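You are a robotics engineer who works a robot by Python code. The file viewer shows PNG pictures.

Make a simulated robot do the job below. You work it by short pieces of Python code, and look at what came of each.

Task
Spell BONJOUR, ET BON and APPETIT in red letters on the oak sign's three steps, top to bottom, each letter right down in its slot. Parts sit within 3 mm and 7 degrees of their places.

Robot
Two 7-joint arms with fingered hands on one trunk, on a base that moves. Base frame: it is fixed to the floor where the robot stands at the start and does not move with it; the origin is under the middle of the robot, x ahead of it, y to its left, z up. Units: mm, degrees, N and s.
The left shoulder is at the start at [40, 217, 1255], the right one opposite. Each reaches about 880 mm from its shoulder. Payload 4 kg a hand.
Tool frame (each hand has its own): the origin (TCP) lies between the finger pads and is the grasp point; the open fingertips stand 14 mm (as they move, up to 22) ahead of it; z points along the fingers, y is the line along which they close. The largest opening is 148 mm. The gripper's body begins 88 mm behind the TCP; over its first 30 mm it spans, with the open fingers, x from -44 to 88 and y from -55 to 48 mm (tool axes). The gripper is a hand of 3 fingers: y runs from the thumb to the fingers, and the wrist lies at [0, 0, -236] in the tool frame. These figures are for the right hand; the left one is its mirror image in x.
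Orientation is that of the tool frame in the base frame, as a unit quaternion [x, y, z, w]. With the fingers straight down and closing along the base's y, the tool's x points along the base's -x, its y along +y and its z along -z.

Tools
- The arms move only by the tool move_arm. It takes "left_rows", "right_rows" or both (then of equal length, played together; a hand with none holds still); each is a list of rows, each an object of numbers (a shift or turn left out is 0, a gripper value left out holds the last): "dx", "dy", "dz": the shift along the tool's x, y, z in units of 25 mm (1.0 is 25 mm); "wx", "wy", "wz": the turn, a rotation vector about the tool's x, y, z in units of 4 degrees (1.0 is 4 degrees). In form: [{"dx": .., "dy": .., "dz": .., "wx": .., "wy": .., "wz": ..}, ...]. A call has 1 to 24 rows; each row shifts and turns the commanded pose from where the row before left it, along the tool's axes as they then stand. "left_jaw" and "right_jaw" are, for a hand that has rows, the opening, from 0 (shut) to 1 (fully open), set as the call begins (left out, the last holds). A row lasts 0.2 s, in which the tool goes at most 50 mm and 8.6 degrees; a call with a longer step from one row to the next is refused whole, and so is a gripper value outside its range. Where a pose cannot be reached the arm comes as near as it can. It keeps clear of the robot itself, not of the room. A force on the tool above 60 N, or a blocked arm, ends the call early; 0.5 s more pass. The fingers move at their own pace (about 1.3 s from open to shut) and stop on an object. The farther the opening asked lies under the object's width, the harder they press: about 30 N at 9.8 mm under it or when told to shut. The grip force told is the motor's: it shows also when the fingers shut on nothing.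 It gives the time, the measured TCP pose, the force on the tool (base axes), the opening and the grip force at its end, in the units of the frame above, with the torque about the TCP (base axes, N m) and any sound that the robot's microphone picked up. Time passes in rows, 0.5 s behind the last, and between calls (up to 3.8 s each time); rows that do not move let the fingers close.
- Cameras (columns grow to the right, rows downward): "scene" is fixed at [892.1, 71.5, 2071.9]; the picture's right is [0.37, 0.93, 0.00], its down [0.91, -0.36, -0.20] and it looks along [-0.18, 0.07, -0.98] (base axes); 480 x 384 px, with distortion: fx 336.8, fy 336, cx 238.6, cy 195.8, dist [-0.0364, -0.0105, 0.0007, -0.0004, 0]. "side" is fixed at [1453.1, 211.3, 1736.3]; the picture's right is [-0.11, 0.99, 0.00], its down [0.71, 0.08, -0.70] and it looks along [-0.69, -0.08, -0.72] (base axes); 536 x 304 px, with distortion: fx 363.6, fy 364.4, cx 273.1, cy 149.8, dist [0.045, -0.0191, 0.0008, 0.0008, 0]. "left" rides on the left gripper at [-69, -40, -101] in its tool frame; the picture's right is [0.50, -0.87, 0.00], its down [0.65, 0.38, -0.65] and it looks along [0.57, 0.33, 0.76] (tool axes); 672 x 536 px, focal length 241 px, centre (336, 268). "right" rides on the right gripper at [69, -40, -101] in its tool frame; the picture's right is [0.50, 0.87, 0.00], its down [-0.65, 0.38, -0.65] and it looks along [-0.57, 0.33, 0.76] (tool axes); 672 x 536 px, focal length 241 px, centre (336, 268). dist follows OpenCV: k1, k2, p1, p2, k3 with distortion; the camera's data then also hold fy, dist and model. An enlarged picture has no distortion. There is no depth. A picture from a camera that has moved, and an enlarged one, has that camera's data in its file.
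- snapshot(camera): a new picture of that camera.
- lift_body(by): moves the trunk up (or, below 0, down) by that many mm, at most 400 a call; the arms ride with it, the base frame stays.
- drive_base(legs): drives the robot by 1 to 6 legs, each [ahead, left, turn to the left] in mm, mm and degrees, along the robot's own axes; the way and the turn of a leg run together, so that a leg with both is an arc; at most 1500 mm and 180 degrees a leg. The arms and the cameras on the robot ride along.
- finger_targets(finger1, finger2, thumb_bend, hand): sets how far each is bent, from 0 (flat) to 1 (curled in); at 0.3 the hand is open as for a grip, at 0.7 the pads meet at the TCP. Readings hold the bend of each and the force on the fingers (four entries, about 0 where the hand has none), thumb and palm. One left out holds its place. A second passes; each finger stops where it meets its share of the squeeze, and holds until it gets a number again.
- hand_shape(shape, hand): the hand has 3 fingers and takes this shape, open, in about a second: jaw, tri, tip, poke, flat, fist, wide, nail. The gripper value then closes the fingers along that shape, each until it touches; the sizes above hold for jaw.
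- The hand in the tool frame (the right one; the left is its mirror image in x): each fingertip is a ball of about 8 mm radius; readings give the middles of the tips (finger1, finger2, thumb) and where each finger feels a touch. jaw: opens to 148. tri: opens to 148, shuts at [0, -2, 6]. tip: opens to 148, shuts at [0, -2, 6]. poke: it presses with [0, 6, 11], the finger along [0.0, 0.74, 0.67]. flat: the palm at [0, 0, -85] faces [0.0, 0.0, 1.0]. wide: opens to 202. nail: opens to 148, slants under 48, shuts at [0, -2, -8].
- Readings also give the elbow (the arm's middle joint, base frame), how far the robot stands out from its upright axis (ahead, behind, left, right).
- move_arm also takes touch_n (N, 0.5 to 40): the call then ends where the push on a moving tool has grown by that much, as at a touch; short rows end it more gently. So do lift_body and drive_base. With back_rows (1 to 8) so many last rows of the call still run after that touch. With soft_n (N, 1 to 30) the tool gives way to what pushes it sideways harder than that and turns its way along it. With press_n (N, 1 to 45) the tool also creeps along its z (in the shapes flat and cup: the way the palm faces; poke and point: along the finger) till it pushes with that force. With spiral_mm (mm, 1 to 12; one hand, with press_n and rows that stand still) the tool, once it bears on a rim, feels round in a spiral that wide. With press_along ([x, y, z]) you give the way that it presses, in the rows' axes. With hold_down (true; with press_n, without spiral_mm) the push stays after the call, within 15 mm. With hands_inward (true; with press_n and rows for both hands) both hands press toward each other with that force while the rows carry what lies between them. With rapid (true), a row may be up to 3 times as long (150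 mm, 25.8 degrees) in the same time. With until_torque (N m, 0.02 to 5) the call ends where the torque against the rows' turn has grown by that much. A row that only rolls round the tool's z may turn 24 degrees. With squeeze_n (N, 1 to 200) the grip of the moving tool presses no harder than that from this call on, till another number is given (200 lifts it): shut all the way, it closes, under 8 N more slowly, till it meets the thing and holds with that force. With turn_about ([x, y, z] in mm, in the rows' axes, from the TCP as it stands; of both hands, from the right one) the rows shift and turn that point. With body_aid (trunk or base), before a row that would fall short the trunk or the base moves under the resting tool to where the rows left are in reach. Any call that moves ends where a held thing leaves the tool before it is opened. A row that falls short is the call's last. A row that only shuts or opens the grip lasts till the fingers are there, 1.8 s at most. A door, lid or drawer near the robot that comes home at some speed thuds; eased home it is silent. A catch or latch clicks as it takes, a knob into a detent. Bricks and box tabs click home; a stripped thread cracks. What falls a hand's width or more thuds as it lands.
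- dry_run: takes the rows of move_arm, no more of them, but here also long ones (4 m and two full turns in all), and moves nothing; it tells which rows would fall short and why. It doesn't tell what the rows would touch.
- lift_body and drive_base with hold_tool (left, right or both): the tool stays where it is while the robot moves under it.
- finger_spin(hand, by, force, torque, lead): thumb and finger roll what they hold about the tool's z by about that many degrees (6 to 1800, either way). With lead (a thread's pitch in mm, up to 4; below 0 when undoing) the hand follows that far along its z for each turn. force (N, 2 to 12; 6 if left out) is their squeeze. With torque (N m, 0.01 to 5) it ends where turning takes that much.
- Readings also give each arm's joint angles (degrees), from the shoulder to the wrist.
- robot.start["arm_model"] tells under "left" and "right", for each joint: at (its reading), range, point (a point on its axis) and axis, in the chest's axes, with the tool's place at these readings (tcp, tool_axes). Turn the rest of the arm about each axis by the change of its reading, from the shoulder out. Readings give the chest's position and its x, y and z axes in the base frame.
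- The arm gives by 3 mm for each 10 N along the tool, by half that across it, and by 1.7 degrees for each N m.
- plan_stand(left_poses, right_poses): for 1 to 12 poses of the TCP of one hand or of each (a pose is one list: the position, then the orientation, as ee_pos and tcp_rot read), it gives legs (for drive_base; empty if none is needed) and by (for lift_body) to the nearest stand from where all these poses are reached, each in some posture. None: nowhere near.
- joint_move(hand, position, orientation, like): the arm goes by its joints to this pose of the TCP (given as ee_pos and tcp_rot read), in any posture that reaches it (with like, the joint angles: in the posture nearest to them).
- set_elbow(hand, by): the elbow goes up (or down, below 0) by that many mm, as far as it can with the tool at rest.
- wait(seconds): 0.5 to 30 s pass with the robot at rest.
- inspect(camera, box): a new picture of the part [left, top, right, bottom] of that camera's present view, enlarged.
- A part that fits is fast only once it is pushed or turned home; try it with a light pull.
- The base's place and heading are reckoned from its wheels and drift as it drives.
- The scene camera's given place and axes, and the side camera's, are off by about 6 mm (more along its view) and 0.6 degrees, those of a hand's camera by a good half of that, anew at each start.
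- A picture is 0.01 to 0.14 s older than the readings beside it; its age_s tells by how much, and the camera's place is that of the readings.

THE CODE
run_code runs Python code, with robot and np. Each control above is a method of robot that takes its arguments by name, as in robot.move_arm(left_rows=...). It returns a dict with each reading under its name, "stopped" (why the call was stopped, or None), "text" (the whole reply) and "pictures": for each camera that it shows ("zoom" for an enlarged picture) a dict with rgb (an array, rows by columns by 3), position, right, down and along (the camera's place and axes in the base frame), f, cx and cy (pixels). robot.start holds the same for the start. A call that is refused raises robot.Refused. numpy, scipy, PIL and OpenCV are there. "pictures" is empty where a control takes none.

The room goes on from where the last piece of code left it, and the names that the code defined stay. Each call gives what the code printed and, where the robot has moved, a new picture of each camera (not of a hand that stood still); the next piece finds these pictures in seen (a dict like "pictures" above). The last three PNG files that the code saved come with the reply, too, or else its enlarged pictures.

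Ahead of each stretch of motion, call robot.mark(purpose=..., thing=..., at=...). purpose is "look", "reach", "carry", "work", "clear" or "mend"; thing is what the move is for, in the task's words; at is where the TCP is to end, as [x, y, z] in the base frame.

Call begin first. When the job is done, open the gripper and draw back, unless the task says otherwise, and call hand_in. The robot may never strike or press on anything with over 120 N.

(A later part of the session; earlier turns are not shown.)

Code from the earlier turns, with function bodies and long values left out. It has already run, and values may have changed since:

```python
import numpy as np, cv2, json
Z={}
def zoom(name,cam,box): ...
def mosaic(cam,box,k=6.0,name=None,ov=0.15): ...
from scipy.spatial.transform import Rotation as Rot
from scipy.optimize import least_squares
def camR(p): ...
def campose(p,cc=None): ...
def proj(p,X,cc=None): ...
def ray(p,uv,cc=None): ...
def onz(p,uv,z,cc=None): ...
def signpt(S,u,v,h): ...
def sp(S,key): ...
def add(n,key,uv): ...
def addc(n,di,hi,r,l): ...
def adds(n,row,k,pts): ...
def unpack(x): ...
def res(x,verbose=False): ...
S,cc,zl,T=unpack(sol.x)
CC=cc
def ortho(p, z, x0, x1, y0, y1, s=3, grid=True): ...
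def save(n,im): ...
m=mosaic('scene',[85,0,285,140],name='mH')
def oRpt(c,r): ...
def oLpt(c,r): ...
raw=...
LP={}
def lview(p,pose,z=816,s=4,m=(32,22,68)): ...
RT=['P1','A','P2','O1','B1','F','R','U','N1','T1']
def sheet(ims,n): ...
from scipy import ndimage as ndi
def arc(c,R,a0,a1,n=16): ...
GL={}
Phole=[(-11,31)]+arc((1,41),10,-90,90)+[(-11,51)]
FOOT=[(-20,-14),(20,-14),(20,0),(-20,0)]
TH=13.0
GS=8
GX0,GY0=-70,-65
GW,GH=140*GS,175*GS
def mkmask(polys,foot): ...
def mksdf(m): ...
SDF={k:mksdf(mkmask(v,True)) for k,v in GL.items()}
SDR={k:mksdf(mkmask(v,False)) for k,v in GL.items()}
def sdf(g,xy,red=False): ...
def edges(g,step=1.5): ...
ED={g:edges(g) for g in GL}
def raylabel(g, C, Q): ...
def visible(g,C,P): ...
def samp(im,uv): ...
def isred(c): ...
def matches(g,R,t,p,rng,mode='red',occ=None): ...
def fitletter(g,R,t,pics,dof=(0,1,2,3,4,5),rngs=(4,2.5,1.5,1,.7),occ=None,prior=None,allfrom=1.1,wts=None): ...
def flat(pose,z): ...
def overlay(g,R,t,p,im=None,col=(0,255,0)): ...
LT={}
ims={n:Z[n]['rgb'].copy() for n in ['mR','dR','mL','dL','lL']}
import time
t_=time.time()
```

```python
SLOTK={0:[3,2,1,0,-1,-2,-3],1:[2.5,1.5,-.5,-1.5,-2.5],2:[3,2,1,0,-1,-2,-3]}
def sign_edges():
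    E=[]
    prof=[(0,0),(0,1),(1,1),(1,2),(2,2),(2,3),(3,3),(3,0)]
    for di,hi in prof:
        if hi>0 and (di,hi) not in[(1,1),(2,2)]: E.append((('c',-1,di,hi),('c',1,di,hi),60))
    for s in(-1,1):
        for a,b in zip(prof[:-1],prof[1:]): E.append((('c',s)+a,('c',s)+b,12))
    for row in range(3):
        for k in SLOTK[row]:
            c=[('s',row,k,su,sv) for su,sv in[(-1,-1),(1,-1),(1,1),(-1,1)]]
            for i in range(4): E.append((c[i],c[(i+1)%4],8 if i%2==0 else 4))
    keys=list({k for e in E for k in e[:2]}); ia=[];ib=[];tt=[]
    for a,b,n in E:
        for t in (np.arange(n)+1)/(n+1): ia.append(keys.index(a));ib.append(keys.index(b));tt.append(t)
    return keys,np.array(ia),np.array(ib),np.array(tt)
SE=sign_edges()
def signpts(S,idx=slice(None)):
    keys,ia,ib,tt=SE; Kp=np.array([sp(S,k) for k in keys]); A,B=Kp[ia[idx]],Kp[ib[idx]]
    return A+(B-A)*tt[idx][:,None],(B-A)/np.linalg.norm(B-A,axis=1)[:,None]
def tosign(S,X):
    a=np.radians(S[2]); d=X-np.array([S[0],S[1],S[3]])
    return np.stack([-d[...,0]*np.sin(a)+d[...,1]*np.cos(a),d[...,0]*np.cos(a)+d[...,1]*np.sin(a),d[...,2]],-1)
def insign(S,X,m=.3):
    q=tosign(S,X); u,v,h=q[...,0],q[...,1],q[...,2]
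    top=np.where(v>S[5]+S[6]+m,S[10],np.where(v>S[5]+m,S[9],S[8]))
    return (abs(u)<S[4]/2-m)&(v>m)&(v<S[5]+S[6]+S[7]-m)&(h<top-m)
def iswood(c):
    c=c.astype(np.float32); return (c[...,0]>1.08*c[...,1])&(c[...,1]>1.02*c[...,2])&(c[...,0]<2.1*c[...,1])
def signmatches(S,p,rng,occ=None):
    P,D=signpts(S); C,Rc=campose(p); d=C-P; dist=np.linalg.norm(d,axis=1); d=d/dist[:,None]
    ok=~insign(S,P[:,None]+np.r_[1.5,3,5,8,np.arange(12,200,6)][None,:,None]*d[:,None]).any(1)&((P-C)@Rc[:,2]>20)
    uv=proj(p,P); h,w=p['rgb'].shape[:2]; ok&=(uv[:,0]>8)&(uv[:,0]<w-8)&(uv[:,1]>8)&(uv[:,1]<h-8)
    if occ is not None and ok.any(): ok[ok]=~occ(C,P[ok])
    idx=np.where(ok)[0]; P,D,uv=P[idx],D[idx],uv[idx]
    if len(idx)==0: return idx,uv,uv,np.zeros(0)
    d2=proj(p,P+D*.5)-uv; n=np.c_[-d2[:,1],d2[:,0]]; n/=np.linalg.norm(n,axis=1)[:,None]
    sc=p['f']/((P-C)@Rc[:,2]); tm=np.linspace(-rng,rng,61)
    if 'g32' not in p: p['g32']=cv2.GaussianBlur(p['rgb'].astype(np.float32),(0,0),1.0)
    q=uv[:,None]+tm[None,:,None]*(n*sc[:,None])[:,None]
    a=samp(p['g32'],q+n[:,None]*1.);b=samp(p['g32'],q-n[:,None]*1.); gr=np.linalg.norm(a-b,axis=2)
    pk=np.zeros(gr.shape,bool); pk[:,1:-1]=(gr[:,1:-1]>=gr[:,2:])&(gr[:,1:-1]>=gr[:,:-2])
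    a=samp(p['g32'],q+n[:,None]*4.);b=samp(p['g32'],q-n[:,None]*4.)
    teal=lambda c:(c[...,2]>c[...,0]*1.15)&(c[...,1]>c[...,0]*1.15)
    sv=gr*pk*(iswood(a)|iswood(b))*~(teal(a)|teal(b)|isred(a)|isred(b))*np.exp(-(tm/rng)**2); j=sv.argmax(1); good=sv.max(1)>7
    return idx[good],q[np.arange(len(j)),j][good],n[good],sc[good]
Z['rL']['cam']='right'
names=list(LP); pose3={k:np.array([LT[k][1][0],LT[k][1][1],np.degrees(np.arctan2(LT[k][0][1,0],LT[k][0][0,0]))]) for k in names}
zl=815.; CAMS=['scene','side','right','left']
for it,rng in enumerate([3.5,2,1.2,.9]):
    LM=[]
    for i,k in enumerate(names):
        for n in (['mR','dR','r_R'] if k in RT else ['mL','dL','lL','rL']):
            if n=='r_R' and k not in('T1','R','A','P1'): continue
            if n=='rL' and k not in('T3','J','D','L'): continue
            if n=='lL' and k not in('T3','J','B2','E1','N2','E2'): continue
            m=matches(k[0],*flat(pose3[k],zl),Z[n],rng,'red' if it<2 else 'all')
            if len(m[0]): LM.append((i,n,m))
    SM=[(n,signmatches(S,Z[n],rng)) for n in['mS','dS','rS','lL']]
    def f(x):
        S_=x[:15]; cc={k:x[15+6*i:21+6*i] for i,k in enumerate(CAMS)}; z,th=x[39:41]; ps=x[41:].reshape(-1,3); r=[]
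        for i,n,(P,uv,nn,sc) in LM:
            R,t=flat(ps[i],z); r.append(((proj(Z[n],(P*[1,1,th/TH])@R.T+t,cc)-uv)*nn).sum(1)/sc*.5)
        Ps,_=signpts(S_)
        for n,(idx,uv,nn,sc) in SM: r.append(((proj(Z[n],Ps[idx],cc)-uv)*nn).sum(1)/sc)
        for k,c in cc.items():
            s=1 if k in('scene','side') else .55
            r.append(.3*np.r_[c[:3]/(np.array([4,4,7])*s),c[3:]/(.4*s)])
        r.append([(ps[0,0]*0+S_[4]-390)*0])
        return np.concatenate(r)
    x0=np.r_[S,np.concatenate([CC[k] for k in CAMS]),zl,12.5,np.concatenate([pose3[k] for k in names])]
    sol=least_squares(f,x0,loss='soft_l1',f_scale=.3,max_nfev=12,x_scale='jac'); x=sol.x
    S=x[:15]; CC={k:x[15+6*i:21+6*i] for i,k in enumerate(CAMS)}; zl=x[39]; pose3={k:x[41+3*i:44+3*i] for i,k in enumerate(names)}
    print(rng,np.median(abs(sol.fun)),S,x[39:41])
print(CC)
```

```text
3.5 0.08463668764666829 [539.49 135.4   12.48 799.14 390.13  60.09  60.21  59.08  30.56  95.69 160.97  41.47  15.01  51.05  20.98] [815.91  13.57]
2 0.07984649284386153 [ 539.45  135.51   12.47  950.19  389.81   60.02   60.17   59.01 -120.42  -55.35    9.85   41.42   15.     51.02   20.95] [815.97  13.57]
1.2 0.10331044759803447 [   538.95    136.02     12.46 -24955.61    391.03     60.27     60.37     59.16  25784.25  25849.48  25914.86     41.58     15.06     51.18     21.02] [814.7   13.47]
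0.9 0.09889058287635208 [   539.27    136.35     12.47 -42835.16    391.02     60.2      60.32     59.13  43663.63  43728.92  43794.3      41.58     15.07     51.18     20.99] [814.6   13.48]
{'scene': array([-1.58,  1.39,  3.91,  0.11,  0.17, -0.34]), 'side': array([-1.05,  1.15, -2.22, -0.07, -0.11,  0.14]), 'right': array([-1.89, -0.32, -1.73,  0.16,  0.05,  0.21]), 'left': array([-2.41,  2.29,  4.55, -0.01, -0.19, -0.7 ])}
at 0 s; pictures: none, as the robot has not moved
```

```python
TH=13.5; ED={g:edges(g) for g in GL}
S=np.array([539.4,135.5,12.47,801.5,390,60,60,59,28.2,93.3,158.5,41.4,15,51,21.])
zl=816.
for it,rng in enumerate([2.5,1.5,.9]):
    LM=[]
    for i,k in enumerate(names):
        for n in (['mR','dR','r_R'] if k in RT else ['mL','dL','lL','rL']):
            if n=='r_R' and k not in('T1','R','A','P1'): continue
            if n=='rL' and k not in('T3','J','D','L'): continue
            if n=='lL' and k not in('T3','J','B2','E1','N2','E2'): continue
            m=matches(k[0],*flat(pose3[k],zl),Z[n],rng,'red' if it<1 else 'all')
            if len(m[0]): LM.append((i,n,m))
    SM=[(n,signmatches(S,Z[n],rng)) for n in['mS','dS','rS','lL']]
    def f(x):
        S_=np.r_[x[:4],S[4:]]; cc={k:x[4+6*i:10+6*i] for i,k in enumerate(CAMS)}; z=x[28]; ps=x[29:].reshape(-1,3); r=[]
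        for i,n,(P,uv,nn,sc) in LM:
            R,t=flat(ps[i],z); r.append(((proj(Z[n],P@R.T+t,cc)-uv)*nn).sum(1)/sc*.5)
        Ps,_=signpts(S_)
        for n,(idx,uv,nn,sc) in SM: r.append(((proj(Z[n],Ps[idx],cc)-uv)*nn).sum(1)/sc)
        for k,c in cc.items():
            s=1 if k in('scene','side') else .55
            r.append(.3*np.r_[c[:3]/(np.array([4,4,7])*s),c[3:]/(.4*s)])
        return np.concatenate(r)
    x0=np.r_[S[:4],np.concatenate([CC[k] for k in CAMS]),zl,np.concatenate([pose3[k] for k in names])]
    sol=least_squares(f,x0,loss='soft_l1',f_scale=.3,max_nfev=15,x_scale='jac'); x=sol.x
    S=np.r_[x[:4],S[4:]]; CC={k:x[4+6*i:10+6*i] for i,k in enumerate(CAMS)}; zl=x[28]; pose3={k:x[29+3*i:32+3*i] for i,k in enumerate(names)}
    print(rng,np.median(abs(sol.fun)),S[:4],zl)
print(CC)
def grad(g,q,h=.6): return np.stack([sdf(g,q+[h,0])-sdf(g,q-[h,0]),sdf(g,q+[0,h])-sdf(g,q-[0,h])],-1)/(2*h)
def search(g,rho=8.):
    from skimage import measure
def contour(g,rho=8.):
    cs,_=cv2.findContours((SDF[g]<rho).astype(np.uint8),cv2.RETR_LIST,cv2.CHAIN_APPROX_NONE)
    q=np.vstack([c[::3,0] for c in cs])/GS+[GX0,GY0]; return q[q[:,1]>4]
def search(g,rho=8.):
    q=contour(g,rho); A,B=q[:,None],q[None]; d=B-A
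    Cc=A+d*.5+np.stack([-d[...,1],d[...,0]],-1)*np.sqrt(3)/2
    ok=(abs(sdf(g,Cc)-rho)<.15)&(np.linalg.norm(d,axis=-1)>18)&(Cc[...,1]>4)&(Cc[...,1]>=A[...,1])&(Cc[...,1]>=B[...,1])
    i,j=np.where(ok); T=np.stack([Cc[i,j],q[i],q[j]],1); c=T.mean(1); e=T-c[:,None]; r=np.linalg.norm(e,axis=2); e=e/r[...,None]
    n=grad(g,T); nl=np.linalg.norm(n,axis=2); ang=np.degrees(np.arccos(np.clip((n*e).sum(2)/nl,-1,1)))
    op=np.min([sdf(g,T+e*s) for s in(2.5,)],axis=0).min(1)-rho
    ok=(ang.max(1)<63)&(op>.9)
    return T[ok],r[ok,0],ang[ok],op[ok]
GC={g:search(g) for g in 'BONJURETAPI'}
ims=[]
for g,(T,r,ang,op) in GC.items():
    im=np.dstack([np.where(SDF[g]<0,120,255).astype(np.uint8)]*3); im=cv2.resize(im,None,fx=.5,fy=.5)
    o=np.argsort(ang.max(1)); ch=[]
    for i in o:
        if all(np.linalg.norm(T[i]-T[j],axis=1).max()>14 for j in ch): ch.append(i)
        if len(ch)>=9: break
    print(g,len(T))
    for i in ch: print('   ',T[i].round(1).tolist(),'r %.1f'%r[i],ang[i].round(),'op %.1f'%op[i])
```

```text
2.5 0.08689300414544557 [539.76 135.69  12.48 801.51] 815.9404440667048
1.5 0.10394434469380134 [539.75 136.15  12.47 801.17] 815.5167258161911
0.9 0.0980179898007898 [539.82 136.25  12.47 801.15] 815.4908042261713
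{'scene': array([-2.8 ,  0.51,  6.28,  0.07,  0.22, -0.35]), 'side': array([-1.09,  0.29,  0.05, -0.1 , -0.11,  0.13]), 'right': array([-2.1 ,  0.17, -0.66,  0.14,  0.05,  0.21]), 'left': array([-2.55,  1.97,  3.97,  0.02, -0.18, -0.69])}
B 113
    [[15.3, 63.4], [-27.9, 26.4], [25.8, 7.5]] r 32.8 [17. 11. 25.] op 1.3
    [[1.1, 68.0], [-27.9, 20.4], [27.9, 19.1]] r 32.2 [ 1. 29. 31.] op 2.0
    [[-13.0, 68.1], [-27.9, 14.8], [25.8, 28.5]] r 32.0 [14. 44. 42.] op 1.7
    [[-26.8, 64.4], [-27.9, 5.8], [23.5, 34.1]] r 33.9 [28. 59. 21.] op 1.2
O 314
    [[-15.4, 63.3], [-25.1, 7.8], [27.9, 27.1]] r 32.6 [17. 22. 10.] op 0.9
    [[14.8, 63.7], [-27.9, 26.9], [25.4, 8.4]] r 32.5 [16. 11. 23.] op 1.5
    [[-1.8, 68.0], [-27.9, 18.6], [27.9, 20.8]] r 32.2 [ 2. 26. 28.] op 2.1
    [[3.9, 67.6], [-20.0, 59.5], [-1.0, 42.9]] r 14.6 [30. 29.  4.] op 2.1
    [[1.6, 67.8], [1.6, 42.6], [23.4, 55.2]] r 14.5 [30.  4. 31.] op 2.1
    [[-13.3, 64.5], [-27.6, 43.8], [-2.5, 41.8]] r 14.6 [31. 32.  2.] op 2.0
    [[16.7, 62.6], [2.6, 41.5], [27.9, 39.9]] r 14.6 [33.  3. 34.] op 2.0
    [[-12.2, 65.1], [0.1, 43.1], [13.0, 64.8]] r 14.5 [37.  1. 34.] op 2.0
    [[-23.2, 55.3], [-27.9, 29.5], [-3.2, 38.4]] r 15.1 [39. 50. 10.] op 1.5
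N 138
    [[7.1, 67.2], [-27.9, 23.0], [27.9, 14.8]] r 32.5 [37. 22. 38.] op 1.8
    [[-7.1, 67.2], [-27.9, 14.8], [27.9, 23.0]] r 32.5 [37. 38. 22.] op 1.8
    [[21.4, 67.9], [-27.9, 32.0], [27.9, 7.2]] r 35.2 [14.  6. 54.] op 1.3
    [[-21.4, 67.9], [-27.9, 7.2], [27.9, 32.0]] r 35.2 [14. 54.  6.] op 1.3
    [[1.6, 53.5], [-27.9, 6.1], [27.9, 4.2]] r 32.2 [59. 28. 32.] op 1.2
J 183
    [[13.4, 68.1], [1.1, 46.6], [25.9, 46.8]] r 14.3 [ 0. 30. 30.] op 2.0
    [[26.0, 37.0], [1.1, 24.5], [24.4, 9.2]] r 16.1 [57.  3. 47.] op 0.9
    [[2.5, 64.6], [-25.0, 21.8], [25.9, 19.4]] r 29.4 [57. 55. 33.] op 1.6
    [[25.7, 61.4], [1.1, 47.0], [25.9, 32.9]] r 16.5 [50.  0. 60.] op 1.1
    [[1.1, 55.7], [1.1, 27.1], [25.9, 41.5]] r 16.5 [60. 60.  0.] op 1.1
U 439
    [[12.3, 67.9], [-27.9, 27.6], [27.1, 13.0]] r 32.9 [15. 15. 27.] op 2.2
    [[-11.6, 67.9], [-27.1, 13.4], [27.9, 27.2]] r 32.7 [14. 28. 16.] op 2.2
    [[15.4, 68.1], [3.1, 46.6], [27.9, 46.8]] r 14.3 [ 0. 30. 30.] op 2.0
    [[-15.4, 68.1], [-27.9, 46.8], [-3.1, 46.6]] r 14.3 [ 0. 30. 30.] op 2.0
    [[27.9, 36.2], [3.1, 24.5], [25.6, 8.9]] r 15.8 [55.  5. 41.] op 1.3
    [[-27.9, 36.2], [-25.6, 8.9], [-3.1, 24.5]] r 15.8 [55. 41.  5.] op 1.3
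    [[-27.7, 61.4], [-27.9, 32.9], [-3.1, 47.0]] r 16.5 [50. 60.  0.] op 1.1
    [[27.7, 61.4], [3.1, 47.0], [27.9, 32.9]] r 16.5 [50.  0. 60.] op 1.1
    [[3.1, 53.5], [3.1, 24.9], [27.9, 39.2]] r 16.5 [60. 60.  0.] op 1.1
R 174
    [[6.9, 67.3], [-27.9, 33.9], [18.5, 20.5]] r 27.9 [ 2. 14. 10.] op 1.1
    [[-9.6, 67.9], [-27.9, 50.0], [-3.2, 43.1]] r 14.8 [16. 14. 12.] op 1.6
    [[22.6, 57.3], [3.1, 41.4], [26.6, 32.5]] r 14.5 [30.  3. 29.] op 2.0
    [[10.8, 66.4], [2.4, 42.5], [27.2, 47.1]] r 14.6 [31.  4. 31.] op 1.9
    [[-7.4, 68.0], [-27.9, 20.4], [23.6, 26.5]] r 29.9 [ 7. 37.  8.] op 1.9
    [[-3.4, 68.0], [1.2, 43.0], [20.6, 59.5]] r 14.7 [40. 10. 29.] op 1.7
    [[-21.8, 67.9], [-27.9, 8.4], [26.8, 32.9]] r 34.6 [12. 54. 13.] op 1.3
    [[-28.1, 56.1], [-27.9, 27.5], [-3.2, 42.0]] r 16.5 [60. 60.  0.] op 1.1
E 122
    [[7.2, 68.1], [-27.9, 33.1], [20.0, 20.2]] r 28.6 [15. 15.  4.] op 1.6
    [[-6.8, 67.9], [-27.9, 22.6], [21.9, 27.0]] r 28.8 [ 5. 35. 25.] op 1.9
    [[19.4, 68.0], [-27.9, 30.9], [27.9, 8.5]] r 34.7 [22.  8. 52.] op 1.4
    [[-21.1, 67.9], [-27.9, 14.4], [21.9, 35.2]] r 31.1 [15. 53. 13.] op 1.4
T 54
    [[-7.0, 68.1], [-12.4, 29.4], [23.9, 44.1]] r 22.6 [22. 52. 53.] op 1.4
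    [[7.0, 68.1], [-23.9, 44.1], [12.4, 29.4]] r 22.6 [22. 53. 52.] op 1.4
A 157
    [[-0.5, 68.0], [-22.0, 29.8], [21.9, 30.2]] r 25.3 [ 1. 42. 42.] op 1.8
    [[13.3, 65.4], [-21.4, 32.8], [24.2, 19.0]] r 27.5 [31. 25. 58.] op 1.3
    [[-14.3, 64.2], [-24.8, 16.6], [21.6, 31.4]] r 28.1 [41. 59. 24.] op 1.3
    [[16.3, 56.9], [-23.8, 21.1], [27.2, 4.4]] r 31.0 [59. 24. 59.] op 1.1
P 250
    [[13.4, 64.8], [-27.9, 41.0], [13.4, 17.1]] r 27.5 [1. 0. 1.] op 2.4
    [[-9.6, 67.9], [-27.9, 50.0], [-3.2, 43.1]] r 14.8 [16. 14. 12.] op 1.6
    [[-0.4, 67.9], [-27.9, 26.8], [21.5, 23.5]] r 28.6 [ 4. 26.  4.] op 2.1
    [[21.7, 58.1], [-27.9, 56.0], [-1.2, 14.1]] r 28.6 [ 4. 28.  2.] op 1.9
    [[10.4, 66.4], [2.4, 42.5], [27.1, 47.5]] r 14.6 [30.  3. 30.] op 1.9
    [[2.2, 39.5], [5.1, 14.4], [25.4, 29.5]] r 14.6 [ 5. 30. 30.] op 1.6
    [[26.3, 50.7], [3.1, 41.0], [23.1, 25.8]] r 14.5 [28.  7. 30.] op 1.7
    [[-3.9, 67.9], [1.2, 43.0], [20.2, 59.9]] r 14.7 [42.  9. 34.] op 1.7
    [[-14.7, 67.9], [-27.9, 14.0], [25.4, 29.5]] r 32.0 [16. 46. 10.] op 1.6
I 69
    [[0.5, 68.1], [-12.4, 42.6], [16.1, 44.2]] r 16.5 [ 3. 29. 32.] op 2.0
    [[12.7, 67.9], [-19.8, 49.5], [12.4, 30.6]] r 21.5 [26. 11. 60.] op 1.1
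    [[-13.6, 67.8], [-12.4, 29.9], [19.9, 49.9]] r 21.9 [20. 62. 10.] op 1.1
at 0 s; pictures: none, as the robot has not moved
```

```python
P0={k:dict(v,cam=k) for k,v in robot.start['pictures'].items()}
a=zoom('leg1','right',[30,40,270,160]);a['cam']='right'
b=zoom('leg2','right',[290,0,672,240]);b['cam']='right'
c=zoom('col','left',[350,20,672,300]);c['cam']='left'
print(tosign(S,onz(P0['right'],[(240,83),(240,96),(446,165),(452,160)],0)))
print(tosign(S,onz(P0['right'],[(44,85),(596,258)],801)))
print(onz(P0['left'],[(373,150),(400,80),(460,46),(385,195)],100))
for k in names:
    R,t=flat(pose3[k],zl); print(k,tosign(S,t+R@[0,40,0])[:2].round(), round((pose3[k][2]+90-S[2]+180)%360-180))
```

```text
leg1 {'position': array([ 312.5,  -64.6, 1252.7]), 'right': array([-0.5 ,  0.87,  0.  ]), 'down': array([0.66, 0.38, 0.65]), 'along': array([ 0.57,  0.33, -0.76]), 'f': 675.4, 'cx': 856.8, 'cy': 738.4, 'age_s': 0.024, 'rgb': (536, 672, 3)}
leg2 {'position': array([ 312.5,  -64.6, 1252.7]), 'right': array([-0.5 ,  0.87,  0.  ]), 'down': array([0.66, 0.38, 0.65]), 'along': array([ 0.57,  0.33, -0.76]), 'f': 424.3, 'cx': 80.9, 'cy': 471.5, 'age_s': 0.024, 'rgb': (536, 672, 3)}
col {'position': array([ 424.9,  240.6, 1252. ]), 'right': array([-0.5 , -0.87,  0.  ]), 'down': array([-0.65,  0.38,  0.65]), 'along': array([-0.57,  0.33, -0.76]), 'f': 461.8, 'cx': 28.8, 'cy': 474.7, 'age_s': 0.035, 'rgb': (536, 672, 3)}
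[[-502.22  -82.32 -801.15]
 [-499.97  -37.1  -801.15]
 [ 500.28  -53.15 -801.15]
 [ 514.79  -82.7  -801.15]]
[[-555.15 -109.46   -0.15]
 [ 554.48 -109.52   -0.15]]
[[  82.46  260.34  100.  ]
 [ 257.12   72.49  100.  ]
 [ 243.25 -142.12  100.  ]
 [-138.59  293.24  100.  ]]
P1 [-321.  408.] -10
A [-299.  286.] 164
P2 [-387.  366.] 90
O1 [-521.  371.] -68
B1 [-397.  287.] 120
F [-496.  294.] 4
R [-345.  225.] -89
U [-406.  214.] 23
N1 [-510.  164.] -122
T1 [-319.  165.] -47
I [469. 219.] -106
D [344. 231.] -2
O2 [282. 196.] 129
E1 [407. 151.] -85
J [335.  92.] -172
L [267. 129.] -5
E2 [519.  93.] 178
T2 [463.  84.] -3
N2 [404.  94.] -7
B2 [345.  -1.] 168
T3 [259.  32.] -21
O3 [449.  -8.] -83
at 0 s; pictures: leg1.png, leg2.png, col.png
```

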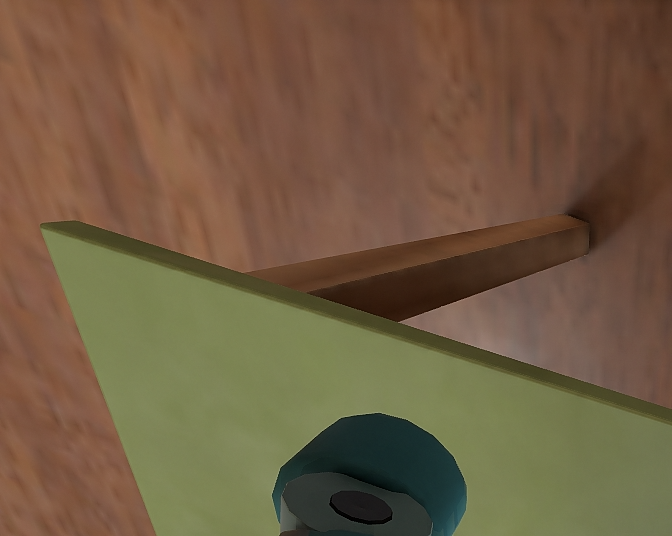

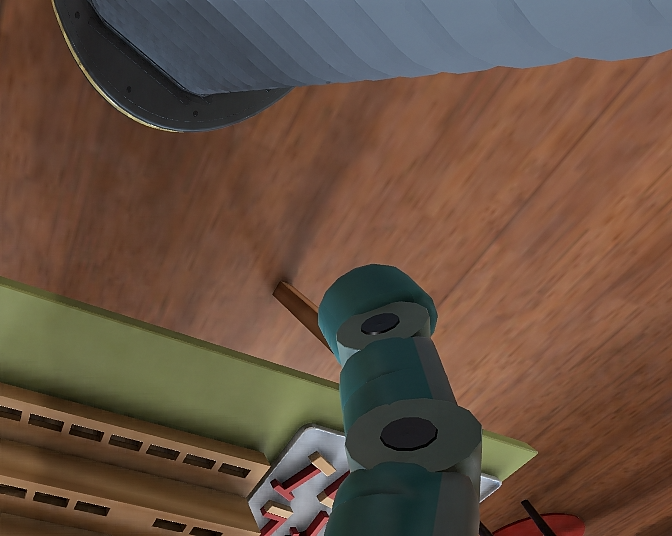

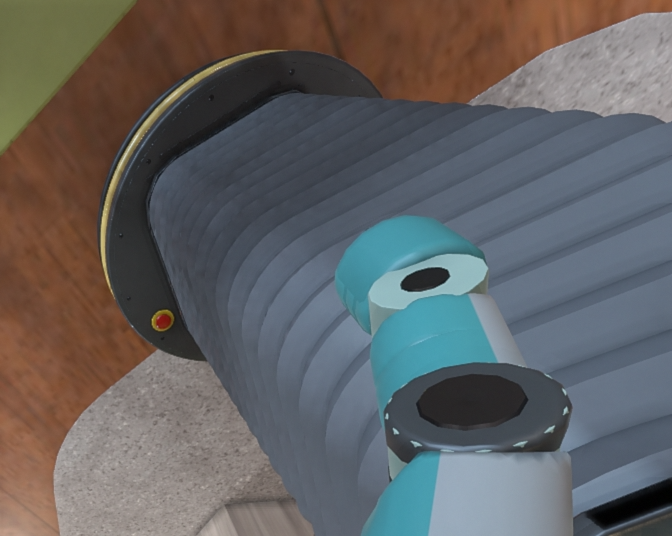

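```python
AM=robot.start['arm_model']
def rotm(ax,th):
    th=np.asarray(th,float); K=np.array([[0,-ax[2],ax[1]],[ax[2],0,-ax[0]],[-ax[1],ax[0],0]])
    return np.eye(3)+np.sin(th)[...,None,None]*K+(1-np.cos(th))[...,None,None]*(K@K)
def unit(v): return v/np.linalg.norm(v,axis=-1,keepdims=True)
def pk1(w,p,q):
    pp=p-(p@w)[...,None]*w; qq=q-(q@w)[...,None]*w
    return np.arctan2(np.cross(pp,qq)@w,(pp*qq).sum(-1))
def tri(w1,w2,w3,R,sg):
    q=R@w3; c=w1@w2; a=(c*(w2@w3)-q@w1)/(c*c-1); b=(c*(q@w1)-w2@w3)/(c*c-1); x=np.cross(w1,w2)
    g2=(1-a*a-b*b-2*a*b*c)/(x@x); z=a[...,None]*w1+b[...,None]*w2+sg*np.sqrt(np.maximum(g2,0))[...,None]*x
    t2=pk1(w2,np.broadcast_to(w3,z.shape),z); t1=pk1(w1,z,q)
    R3=np.swapaxes(rotm(w1,t1)@rotm(w2,t2),-1,-2)@R; v=unit(np.cross(w3,w2)); t3=pk1(w3,np.broadcast_to(v,z.shape),R3@v)
    return np.stack([t1,t2,t3],-1),g2>=0
class Arm:
    def __init__(s,h):
        m=AM[h]; s.h=h; s.q0=np.array(m['at']); s.lim=np.array(m['range']); s.p=np.array(m['point']); s.w=unit(np.array(m['axis'])); s.tcp=np.array(m['tcp'])
        u,_,vt=np.linalg.svd(np.array(m['tool_axes']).T); s.Rt=u@vt; s.sh=s.p[1]; s.wr=s.p[5]; s.wt=s.Rt.T@(s.wr-s.tcp)
        q4=np.linspace(12,144,300); W=s.p[3]+rotm(s.w[3],np.radians(q4-s.q0[3]))@(s.wr-s.p[3]); s.tab=(np.linalg.norm(W-s.sh,axis=1)[::-1],q4[::-1])
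    def fk(s,q):
        R=np.eye(3);t=np.zeros(3);pts=[]
        for i in range(7):
            pts.append(R@s.p[i]+t); Ri=rotm(s.w[i],np.radians(q[i]-s.q0[i])); t=t+R@(s.p[i]-Ri@s.p[i]); R=R@Ri
        return R@s.tcp+t,R@s.Rt,np.array(pts)
    def ik(s,p,R,n=72):
        W=p+R@s.wt; d=np.linalg.norm(W-s.sh)
        if d>s.tab[0][-1] or d<s.tab[0][0]: return np.zeros((0,7)),np.zeros((0,3)),W
        q4=np.interp(d,*s.tab); R4=rotm(s.w[3],np.radians(q4-s.q0[3])); W0=s.p[3]+R4@(s.wr-s.p[3])-s.sh
        a,b=unit(W0),unit(W-s.sh); ax=np.cross(a,b); Ra=rotm(unit(ax),np.arctan2(np.linalg.norm(ax),a@b))
        Rs=rotm(b,np.linspace(0,2*np.pi,n,endpoint=False))@Ra; El=s.sh+Rs@(s.p[3]-s.sh); Rw=np.swapaxes(Rs@R4,-1,-2)@R@s.Rt.T
        Q=[];E=[]
        for s1 in(1,-1):
            t,o1=tri(*s.w[:3],Rs,s1)
            for s2 in(1,-1):
                t2,o2=tri(*s.w[4:],Rw,s2); q=np.degrees(np.c_[t,np.full(n,np.radians(q4-s.q0[3])),t2])+s.q0; q=(q+180)%360-180
                ok=o1&o2&(q>s.lim[:,0]).all(1)&(q<s.lim[:,1]).all(1); Q.append(q[ok]);E.append(El[ok])
        return np.vstack(Q),np.vstack(E),W
ARM={h:Arm(h) for h in['left','right']}
st=robot.start
for h in ARM:
    Rc=np.array(st['chest axes']).T; p=Rc.T@(np.array(st[h+'_ee_pos'])-st['chest position']); R=Rc.T@Rot.from_quat(st[h+'_tcp_rot']).as_matrix()
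    print(h,p,ARM[h].tcp,ARM[h].wt,ARM[h].tab[0][[0,-1]])
    Q,E,W=ARM[h].ik(ARM[h].tcp,ARM[h].Rt,360); i=np.abs(Q-ARM[h].q0).sum(1).argmin(); print(len(Q),Q[i],ARM[h].fk(Q[3])[0])
# column outline
for z in (130,160,200): print(z,onz(c if isinstance(c,dict) and 'rgb' in c else Z['col'],[(99,230),(140,115),(250,52),(148,200),(165,165),(285,93),(305,92)],z)[:,:2].round().tolist())
for z in (1000,1050,1100): print(z,onz(Z['mH'],[(335,410),(470,358),(535,320),(572,245),(568,180)],z)[:,:2].round().tolist())
for z in (1000,1050,1100): print(z,onz(Z['dH'],[(105,75),(200,100),(530,112),(590,85),(612,40)],z)[:,:2].round().tolist())
```

```text
left [ 349.63  280.13 -102.  ] [346.4 277.6 -97.2] [  -0.07    0.   -235.71] [269.06 645.77]
188 [ 109.58   61.21  -84.83  128.1  -113.49  126.57  -65.36] [346.44 277.6  -97.19]
right [ 376.12  -26.07 -100.99] [372.8 -26.9 -97.8] [  -0.03    0.   -235.61] [269.   645.77]
188 [  99.64   17.09  -74.94  113.28 -120.27  128.41  143.14] [372.89 -26.89 -97.85]
130 [[127.0, 246.0], [272.0, 96.0], [259.0, -106.0], [129.0, 132.0], [171.0, 81.0], [169.0, -150.0], [152.0, -183.0]]
160 [[135.0, 246.0], [276.0, 100.0], [263.0, -97.0], [137.0, 135.0], [178.0, 85.0], [176.0, -140.0], [159.0, -171.0]]
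200 [[146.0, 246.0], [281.0, 105.0], [269.0, -84.0], [147.0, 139.0], [187.0, 91.0], [185.0, -126.0], [169.0, -156.0]]
1000 [[116.0, -6.0], [113.0, 78.0], [103.0, 122.0], [64.0, 159.0], [21.0, 171.0]]
1050 [[153.0, -3.0], [149.0, 78.0], [140.0, 119.0], [102.0, 154.0], [62.0, 166.0]]
1100 [[189.0, 1.0], [186.0, 77.0], [177.0, 117.0], [141.0, 150.0], [103.0, 161.0]]
1000 [[-70.0, -215.0], [-38.0, -138.0], [-46.0, 103.0], [-93.0, 143.0], [-169.0, 155.0]]
1050 [[33.0, -186.0], [63.0, -114.0], [56.0, 110.0], [12.0, 148.0], [-59.0, 158.0]]
1100 [[137.0, -158.0], [164.0, -90.0], [158.0, 117.0], [117.0, 152.0], [52.0, 162.0]]
at 0 s; pictures: none, as the robot has not moved
```

```python
Rz=lambda a:Rot.from_euler('z',a,degrees=True).as_matrix()
# table frame: x=v (ahead), y=u (left), z as the base frame
def totab(X): q=tosign(S,np.array(X,float)); return np.array([q[1],q[0],X[2]])
GC0={k:totab(flat(pose3[k],zl)[1]+flat(pose3[k],zl)[0]@[0,42,0]) for k in names}
def slotT(row,k): return np.array([row*60+21,k*51,S[3]+S[8+row]])
def coldist(P):  # chest frame
    d=np.abs(P[...,:2])-[120,95]; dd=np.linalg.norm(np.maximum(d,0),axis=-1)-60
    d2=np.abs(P[...,:2])-[70,85]; d2=np.linalg.norm(np.maximum(d2,0),axis=-1)-50
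    return np.minimum(np.hypot(np.maximum(dd,0),np.maximum(P[...,2]+145,0)),d2)
DOWN=np.array([[-1,0,0],[0,1,0],[0,0,-1.]]); FWD=np.array([[0,0,1],[0,-1,0],[1,0,0.]])
def score(h,stand,p,R,n=24,full=False,use7=False):
    c=np.array([stand[0],stand[1],stand[3]]); Rs=Rz(stand[2]); pc=Rs.T@(p-c); A=ARM[h]
    Q,E,W=A.ik(pc,Rs.T@R,n)
    if len(Q)==0: return (-99,None) if full else -99
    jm=np.minimum(Q-A.lim[:,0],A.lim[:,1]-Q); jm[:,3]=np.minimum(144-Q[:,3],Q[:,3]-22); jm=(jm if use7 else jm[:,:6]).min(1)
    ts=np.linspace(0,1,5)[None,:,None]; F=E[:,None]*(1-ts)+W*ts; U=A.sh+(E[:,None]-A.sh)*(.5+.5*ts)
    Hn=W+(pc-W)*ts[0]
    cm=np.minimum(np.minimum(coldist(F).min(1)-65,coldist(U).min(1)-60),coldist(Hn).min()-60)
    Fw=np.concatenate([F,U],1)@Rs.T+c
    tm=(np.hypot(np.maximum(-110-Fw[...,0],0),np.maximum(Fw[...,2]-815,0))-65).min(1)
    sm=(np.linalg.norm(np.maximum(np.abs(Fw-[120,0,900])-[60,195,120],0),axis=-1)-65).min(1)
    sc=np.minimum(np.minimum(jm,cm/2.5),np.minimum(tm,sm)/2.5); i=sc.argmax()
    return (sc[i],Q[i],jm[i],cm[i],tm[i],sm[i]) if full else sc[i]
def standok(v,u,psi):
    a=np.radians(psi); sup=120*abs(np.cos(a))+95*abs(np.sin(a))+60
    return v+sup<-110-35 and min(np.hypot(v+60,u-502),np.hypot(v+60,u+502))>335
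def slotpose(row,k): return slotT(row,k)+[-10,0,42]
groups={'Rall':(['P1','P2','O1','A','N1','T1'],[(2,-1),(2,-3),(1,-.5),(1,-2.5),(0,3),(0,1),(0,-1)]),
'Lall':(['I','O2','E2','O3','T3'],[(2,3),(2,0),(1,2.5),(1,-1.5),(0,0),(0,-3)])}
t_=time.time(); out={}
for gname,(ls,sl) in groups.items():
  for h in['left','right']:
    rs=[]
    for v in range(-560,-320,30):
      for u in (range(-650,101,50) if gname=='Rall' else range(-100,651,50)):
        for psi in range(-75,76,15):
          if not standok(v,u,psi): continue
          for z in(1080,1160,1240):
            stn=(v,u,psi,z); m=99
            sh=np.array([v,u,z])+Rz(psi)@ARM[h].sh
            if max(np.linalg.norm(GC0[l]+[0,0,230]-sh) for l in ls)>642 or max(np.linalg.norm(slotpose(*s)-[236,0,0]-sh) for s in sl)>642: continue
            for s in sl:
                m=min(m,score(h,stn,slotpose(*s),FWD))
                if m<0: break
            if m<0: continue
            for l in ls: m=min(m,score(h,stn,GC0[l]-[0,0,6],DOWN))
            rs.append((round(m,1),stn))
    rs.sort(reverse=True); out[gname,h]=rs; print(gname,h,len(rs),rs[:14],round(time.time()-t_))
```

```text
Rall left 0 [] 1
Rall right 1 [(np.float64(1.2), (-410, -300, 75, 1240))] 2
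Lall left 113 [(np.float64(3.1), (-410, 300, -75, 1240)), (np.float64(3.1), (-440, 300, -75, 1240)), (np.float64(3.1), (-440, 250, -60, 1240)), (np.float64(3.1), (-440, 250, -75, 1240)), (np.float64(3.1), (-470, 300, -75, 1240)), (np.float64(3.1), (-470, 250, -60, 1240)), (np.float64(3.1), (-470, 250, -75, 1240)), (np.float64(3.1), (-470, 200, -60, 1240)), (np.float64(3.1), (-470, 200, -75, 1240)), (np.float64(3.1), (-500, 350, -75, 1160)), (np.float64(3.1), (-500, 300, -75, 1240)), (np.float64(3.1), (-500, 300, -75, 1160)), (np.float64(3.1), (-500, 250, -60, 1240)), (np.float64(3.1), (-500, 250, -75, 1240))] 15
Lall right 220 [(np.float64(3.1), (-380, 650, 15, 1080)), (np.float64(3.1), (-380, 650, 0, 1080)), (np.float64(3.1), (-380, 400, 30, 1240)), (np.float64(3.1), (-380, 350, 15, 1240)), (np.float64(3.1), (-410, 650, 0, 1080)), (np.float64(3.1), (-410, 600, 15, 1160)), (np.float64(3.1), (-410, 600, 15, 1080)), (np.float64(3.1), (-410, 600, 0, 1160)), (np.float64(3.1), (-410, 600, 0, 1080)), (np.float64(3.1), (-410, 550, 30, 1160)), (np.float64(3.1), (-410, 550, 15, 1240)), (np.float64(3.1), (-410, 550, 15, 1160)), (np.float64(3.1), (-410, 550, 15, 1080)), (np.float64(3.1), (-410, 550, 0, 1240))] 35
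at 0 s; pictures: none, as the robot has not moved
```

```python
def score(h,stand,p,R,n=24,full=False,use7=False):
    c=np.array([stand[0],stand[1],stand[3]]); Rs=Rz(stand[2]); pc=Rs.T@(p-c); A=ARM[h]
    Q,E,W=A.ik(pc,Rs.T@R,n)
    if len(Q)==0: return (-99,None) if full else -99
    jm=np.minimum(Q-A.lim[:,0],A.lim[:,1]-Q); jm[:,3]=np.minimum(150-Q[:,3],Q[:,3]-18); jm=(jm if use7 else jm[:,:6]).min(1)
    ts=np.linspace(0,1,5)[None,:,None]; F=E[:,None]*(1-ts)+W*ts; U=A.sh+(E[:,None]-A.sh)*(.5+.5*ts)
    Hn=W+(pc-W)*ts[0]
    cm=np.minimum(np.minimum(coldist(F).min(1)-65,coldist(U).min(1)-60),coldist(Hn).min()-60)
    Fw=np.concatenate([F,U],1)@Rs.T+c
    tm=(np.hypot(np.maximum(-110-Fw[...,0],0),np.maximum(Fw[...,2]-815,0))-65).min(1)
    sm=(np.linalg.norm(np.maximum(np.abs(Fw-[141,0,900])-[7,173,120],0),axis=-1)-65).min(1)
    sc=np.minimum(np.minimum(jm,cm/2.5),np.minimum(tm,sm)/2.5); i=sc.argmax()
    return (sc[i],Q[i],jm[i],cm[i],tm[i],sm[i]) if full else sc[i]
def sweep(ls,sl,h,us,vs=range(-560,-320,20),psis=range(-105,106,15),zs=(1100,1160,1220,1280)):
    rs=[]
    for v in vs:
      for u in us:
        for psi in psis:
          if not standok(v,u,psi): continue
          for z in zs:
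            stn=(v,u,psi,z); m=99; sh=np.array([v,u,z])+Rz(psi)@ARM[h].sh
            if max(np.linalg.norm(GC0[l]+[0,0,230]-sh) for l in ls)>640 or max(np.linalg.norm(slotpose(*s)-[236,0,0]-sh) for s in sl)>640: continue
            for s in sl:
                m=min(m,score(h,stn,slotpose(*s),FWD))
                if m<0: break
            if m<0: continue
            for l in ls: m=min(m,score(h,stn,GC0[l]-[0,0,6],DOWN))
            rs.append((float(round(m,1)),stn))
    rs.sort(reverse=True); return rs
t_=time.time()
for nm,ls,sl,us in[('R top/mid',['R','U','O1','B1','N1'],[(2,-1),(2,-3),(1,-.5),(1,-2.5)],range(-750,101,50)),('R bottom',['P1','P2','A','T1'],[(0,3),(0,1),(0,-1)],range(-750,101,50))]:
    for h in ARM: r=sweep(ls,sl,h,us); print(nm,h,len(r),r[:12],round(time.time()-t_))
```

```text
R top/mid left 151 [(27.3, (-360, -750, -30, 1160)), (26.1, (-360, -750, -30, 1100)), (26.0, (-380, -700, -30, 1100)), (26.0, (-380, -750, -30, 1100)), (25.7, (-360, -700, -30, 1100)), (23.0, (-420, -700, -45, 1100)), (22.8, (-380, -650, -30, 1100)), (22.7, (-360, -700, -30, 1160)), (22.2, (-380, -700, -30, 1160)), (22.0, (-360, -700, -30, 1220)), (21.7, (-400, -700, -45, 1220)), (21.7, (-420, -750, -45, 1100))] 16
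R top/mid right 221 [(25.6, (-400, -600, 105, 1280)), (23.4, (-420, -500, 90, 1280)), (20.4, (-420, -550, 90, 1280)), (19.5, (-440, -600, 90, 1220)), (19.2, (-400, -500, 90, 1280)), (19.1, (-400, -550, 105, 1280)), (18.8, (-400, -550, 90, 1280)), (18.3, (-420, -400, 75, 1280)), (18.2, (-400, -400, 90, 1280)), (17.8, (-440, -550, 75, 1220)), (17.6, (-420, -450, 90, 1280)), (16.6, (-420, -500, 75, 1280))] 37
R bottom left 8 [(9.7, (-400, -500, -45, 1100)), (5.1, (-400, -450, -45, 1100)), (2.9, (-380, -350, -45, 1160)), (2.1, (-420, -500, -60, 1100)), (1.0, (-380, -400, -60, 1280)), (0.6, (-380, -300, -60, 1280)), (0.5, (-360, -350, -60, 1280)), (0.4, (-360, -350, -45, 1220))] 41
R bottom right 15 [(9.8, (-380, -400, 105, 1280)), (6.1, (-420, -500, 105, 1100)), (6.0, (-420, -450, 105, 1100)), (5.5, (-380, -350, 105, 1280)), (5.0, (-400, -450, 105, 1220)), (4.6, (-400, -500, 105, 1160)), (4.6, (-400, -500, 105, 1100)), (4.6, (-420, -400, 105, 1100)), (4.4, (-400, -450, 105, 1160)), (4.3, (-400, -450, 105, 1100)), (3.2, (-400, -350, 90, 1280)), (2.0, (-400, -400, 105, 1220))] 47
at 0 s; pictures: none, as the robot has not moved
```

```python
t_=time.time()
for nm,ls,sl,us in[('L top',['B2','N2','J','O3'],[(2,3),(2,0)],range(-100,651,75)),('L mid/bot',['I','E1','E2','O2','T2','T3'],[(1,2.5),(1,-1.5),(0,0),(0,-3)],range(-100,651,50))]:
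    for h in ARM: r=sweep(ls,sl,h,us,vs=range(-560,-320,40),psis=range(-75,46,15),zs=(1140,1240)); print(nm,h,len(r),r[:12],[x for x in r if abs(x[1][2])<=15][:6],round(time.time()-t_))
```

```text
L top left 368 [(39.5, (-560, 125, -30, 1240)), (35.9, (-560, 200, -45, 1240)), (35.3, (-560, 275, -45, 1240)), (35.1, (-560, 50, -30, 1240)), (35.0, (-560, 50, -15, 1140)), (34.4, (-560, 350, -60, 1240)), (34.2, (-560, 200, -30, 1240)), (34.1, (-560, 200, -30, 1140)), (34.0, (-520, 50, -15, 1240)), (33.9, (-560, 125, -15, 1140)), (33.6, (-560, 275, -60, 1240)), (33.2, (-520, -25, -15, 1240))] [(35.0, (-560, 50, -15, 1140)), (34.0, (-520, 50, -15, 1240)), (33.9, (-560, 125, -15, 1140)), (33.2, (-520, -25, -15, 1240)), (32.8, (-520, 125, -15, 1140)), (31.1, (-440, -100, 0, 1240))] 18
L top right 285 [(41.7, (-440, 650, 0, 1240)), (41.7, (-480, 650, 0, 1140)), (41.7, (-520, 650, 15, 1140)), (41.7, (-520, 575, 15, 1240)), (41.7, (-560, 575, 30, 1240)), (41.6, (-560, 575, 15, 1140)), (41.3, (-480, 575, 0, 1240)), (41.2, (-480, 650, 15, 1240)), (41.1, (-520, 575, 0, 1140)), (40.7, (-560, 500, 30, 1240)), (40.5, (-400, 650, -15, 1140)), (40.4, (-520, 650, 0, 1140))] [(41.7, (-440, 650, 0, 1240)), (41.7, (-480, 650, 0, 1140)), (41.7, (-520, 650, 15, 1140)), (41.7, (-520, 575, 15, 1240)), (41.6, (-560, 575, 15, 1140)), (41.3, (-480, 575, 0, 1240))] 31
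L mid/bot left 68 [(23.0, (-560, 300, -75, 1240)), (21.7, (-560, 250, -75, 1240)), (20.3, (-520, 250, -75, 1240)), (20.3, (-520, 200, -75, 1240)), (17.2, (-520, 300, -75, 1240)), (17.0, (-520, 150, -75, 1240)), (16.7, (-520, 150, -60, 1240)), (15.4, (-560, 250, -60, 1240)), (14.2, (-560, 300, -60, 1140)), (13.9, (-520, 250, -60, 1240)), (13.5, (-560, 300, -75, 1140)), (13.4, (-520, 200, -60, 1240))] [(3.8, (-480, 100, -15, 1140))] 38
L mid/bot right 90 [(23.0, (-440, 550, 30, 1140)), (23.0, (-480, 550, 30, 1140)), (23.0, (-480, 500, 30, 1240)), (23.0, (-480, 450, 30, 1240)), (23.0, (-520, 550, 30, 1140)), (23.0, (-520, 500, 45, 1140)), (23.0, (-520, 500, 30, 1140)), (23.0, (-560, 500, 45, 1140)), (22.9, (-560, 450, 45, 1140)), (21.5, (-440, 500, 30, 1240)), (21.4, (-440, 600, 15, 1140)), (21.0, (-480, 550, 15, 1140))] [(21.4, (-440, 600, 15, 1140)), (21.0, (-480, 550, 15, 1140)), (20.1, (-400, 600, 15, 1140)), (18.9, (-440, 550, 15, 1140)), (18.3, (-440, 500, 15, 1240)), (17.5, (-400, 550, 0, 1240))] 44
at 0 s; pictures: none, as the robot has not moved
```

```python
def tabortho(p,z,v0,v1,u0,u1,s=3,step=50):
    vs=np.arange(v1,v0,-1/s); us=np.arange(u1,u0,-1/s); V,U=np.meshgrid(vs,us,indexing='ij')
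    P=np.c_[V.ravel(),U.ravel(),np.zeros(V.size)]@Rz(S[2]).T+[S[0],S[1],z]
    t,R=campose(p); front=((P-t)@R[:,2]>1).reshape(V.shape)
    uv=proj(p,P).astype(np.float32).reshape(V.shape+(2,)); im=cv2.remap(p['rgb'],uv[...,0],uv[...,1],cv2.INTER_LINEAR)*front[...,None].astype(np.uint8)
    im=np.ascontiguousarray(im)
    for v in range(int(np.ceil(v0/step)*step),int(v1),step):
        r=int((v1-v)*s); cv2.line(im,(0,r),(12,r),(255,255,0),1); cv2.putText(im,str(v),(14,r+4),0,.4,(255,255,0),1)
    for u in range(int(np.ceil(u0/step)*step),int(u1),step):
        c=int((u1-u)*s); cv2.line(im,(c,0),(c,12),(255,255,0),1); cv2.putText(im,str(u),(c-12,24),0,.4,(255,255,0),1)
    return im
save('a',np.hstack([tabortho(Z['mL'],812,-80,300,190,570,s=2),tabortho(Z['mR'],812,90,470,-570,-190,s=2)]))
fl=[tabortho(P0[c],0,-1300,500,-1600,1600,s=.22,step=200) for c in['scene','side','right','left']]
for im in fl:
    for v,u in[(-450,530),(-380,-680),(-400,-520)]: cv2.circle(im,(int((1600-u)*.22),int((500-v)*.22)),int(276*.22),(0,255,255),1)
save('b',sheet(fl,2))
```

```text
at 0 s; pictures: a.png, b.png
```

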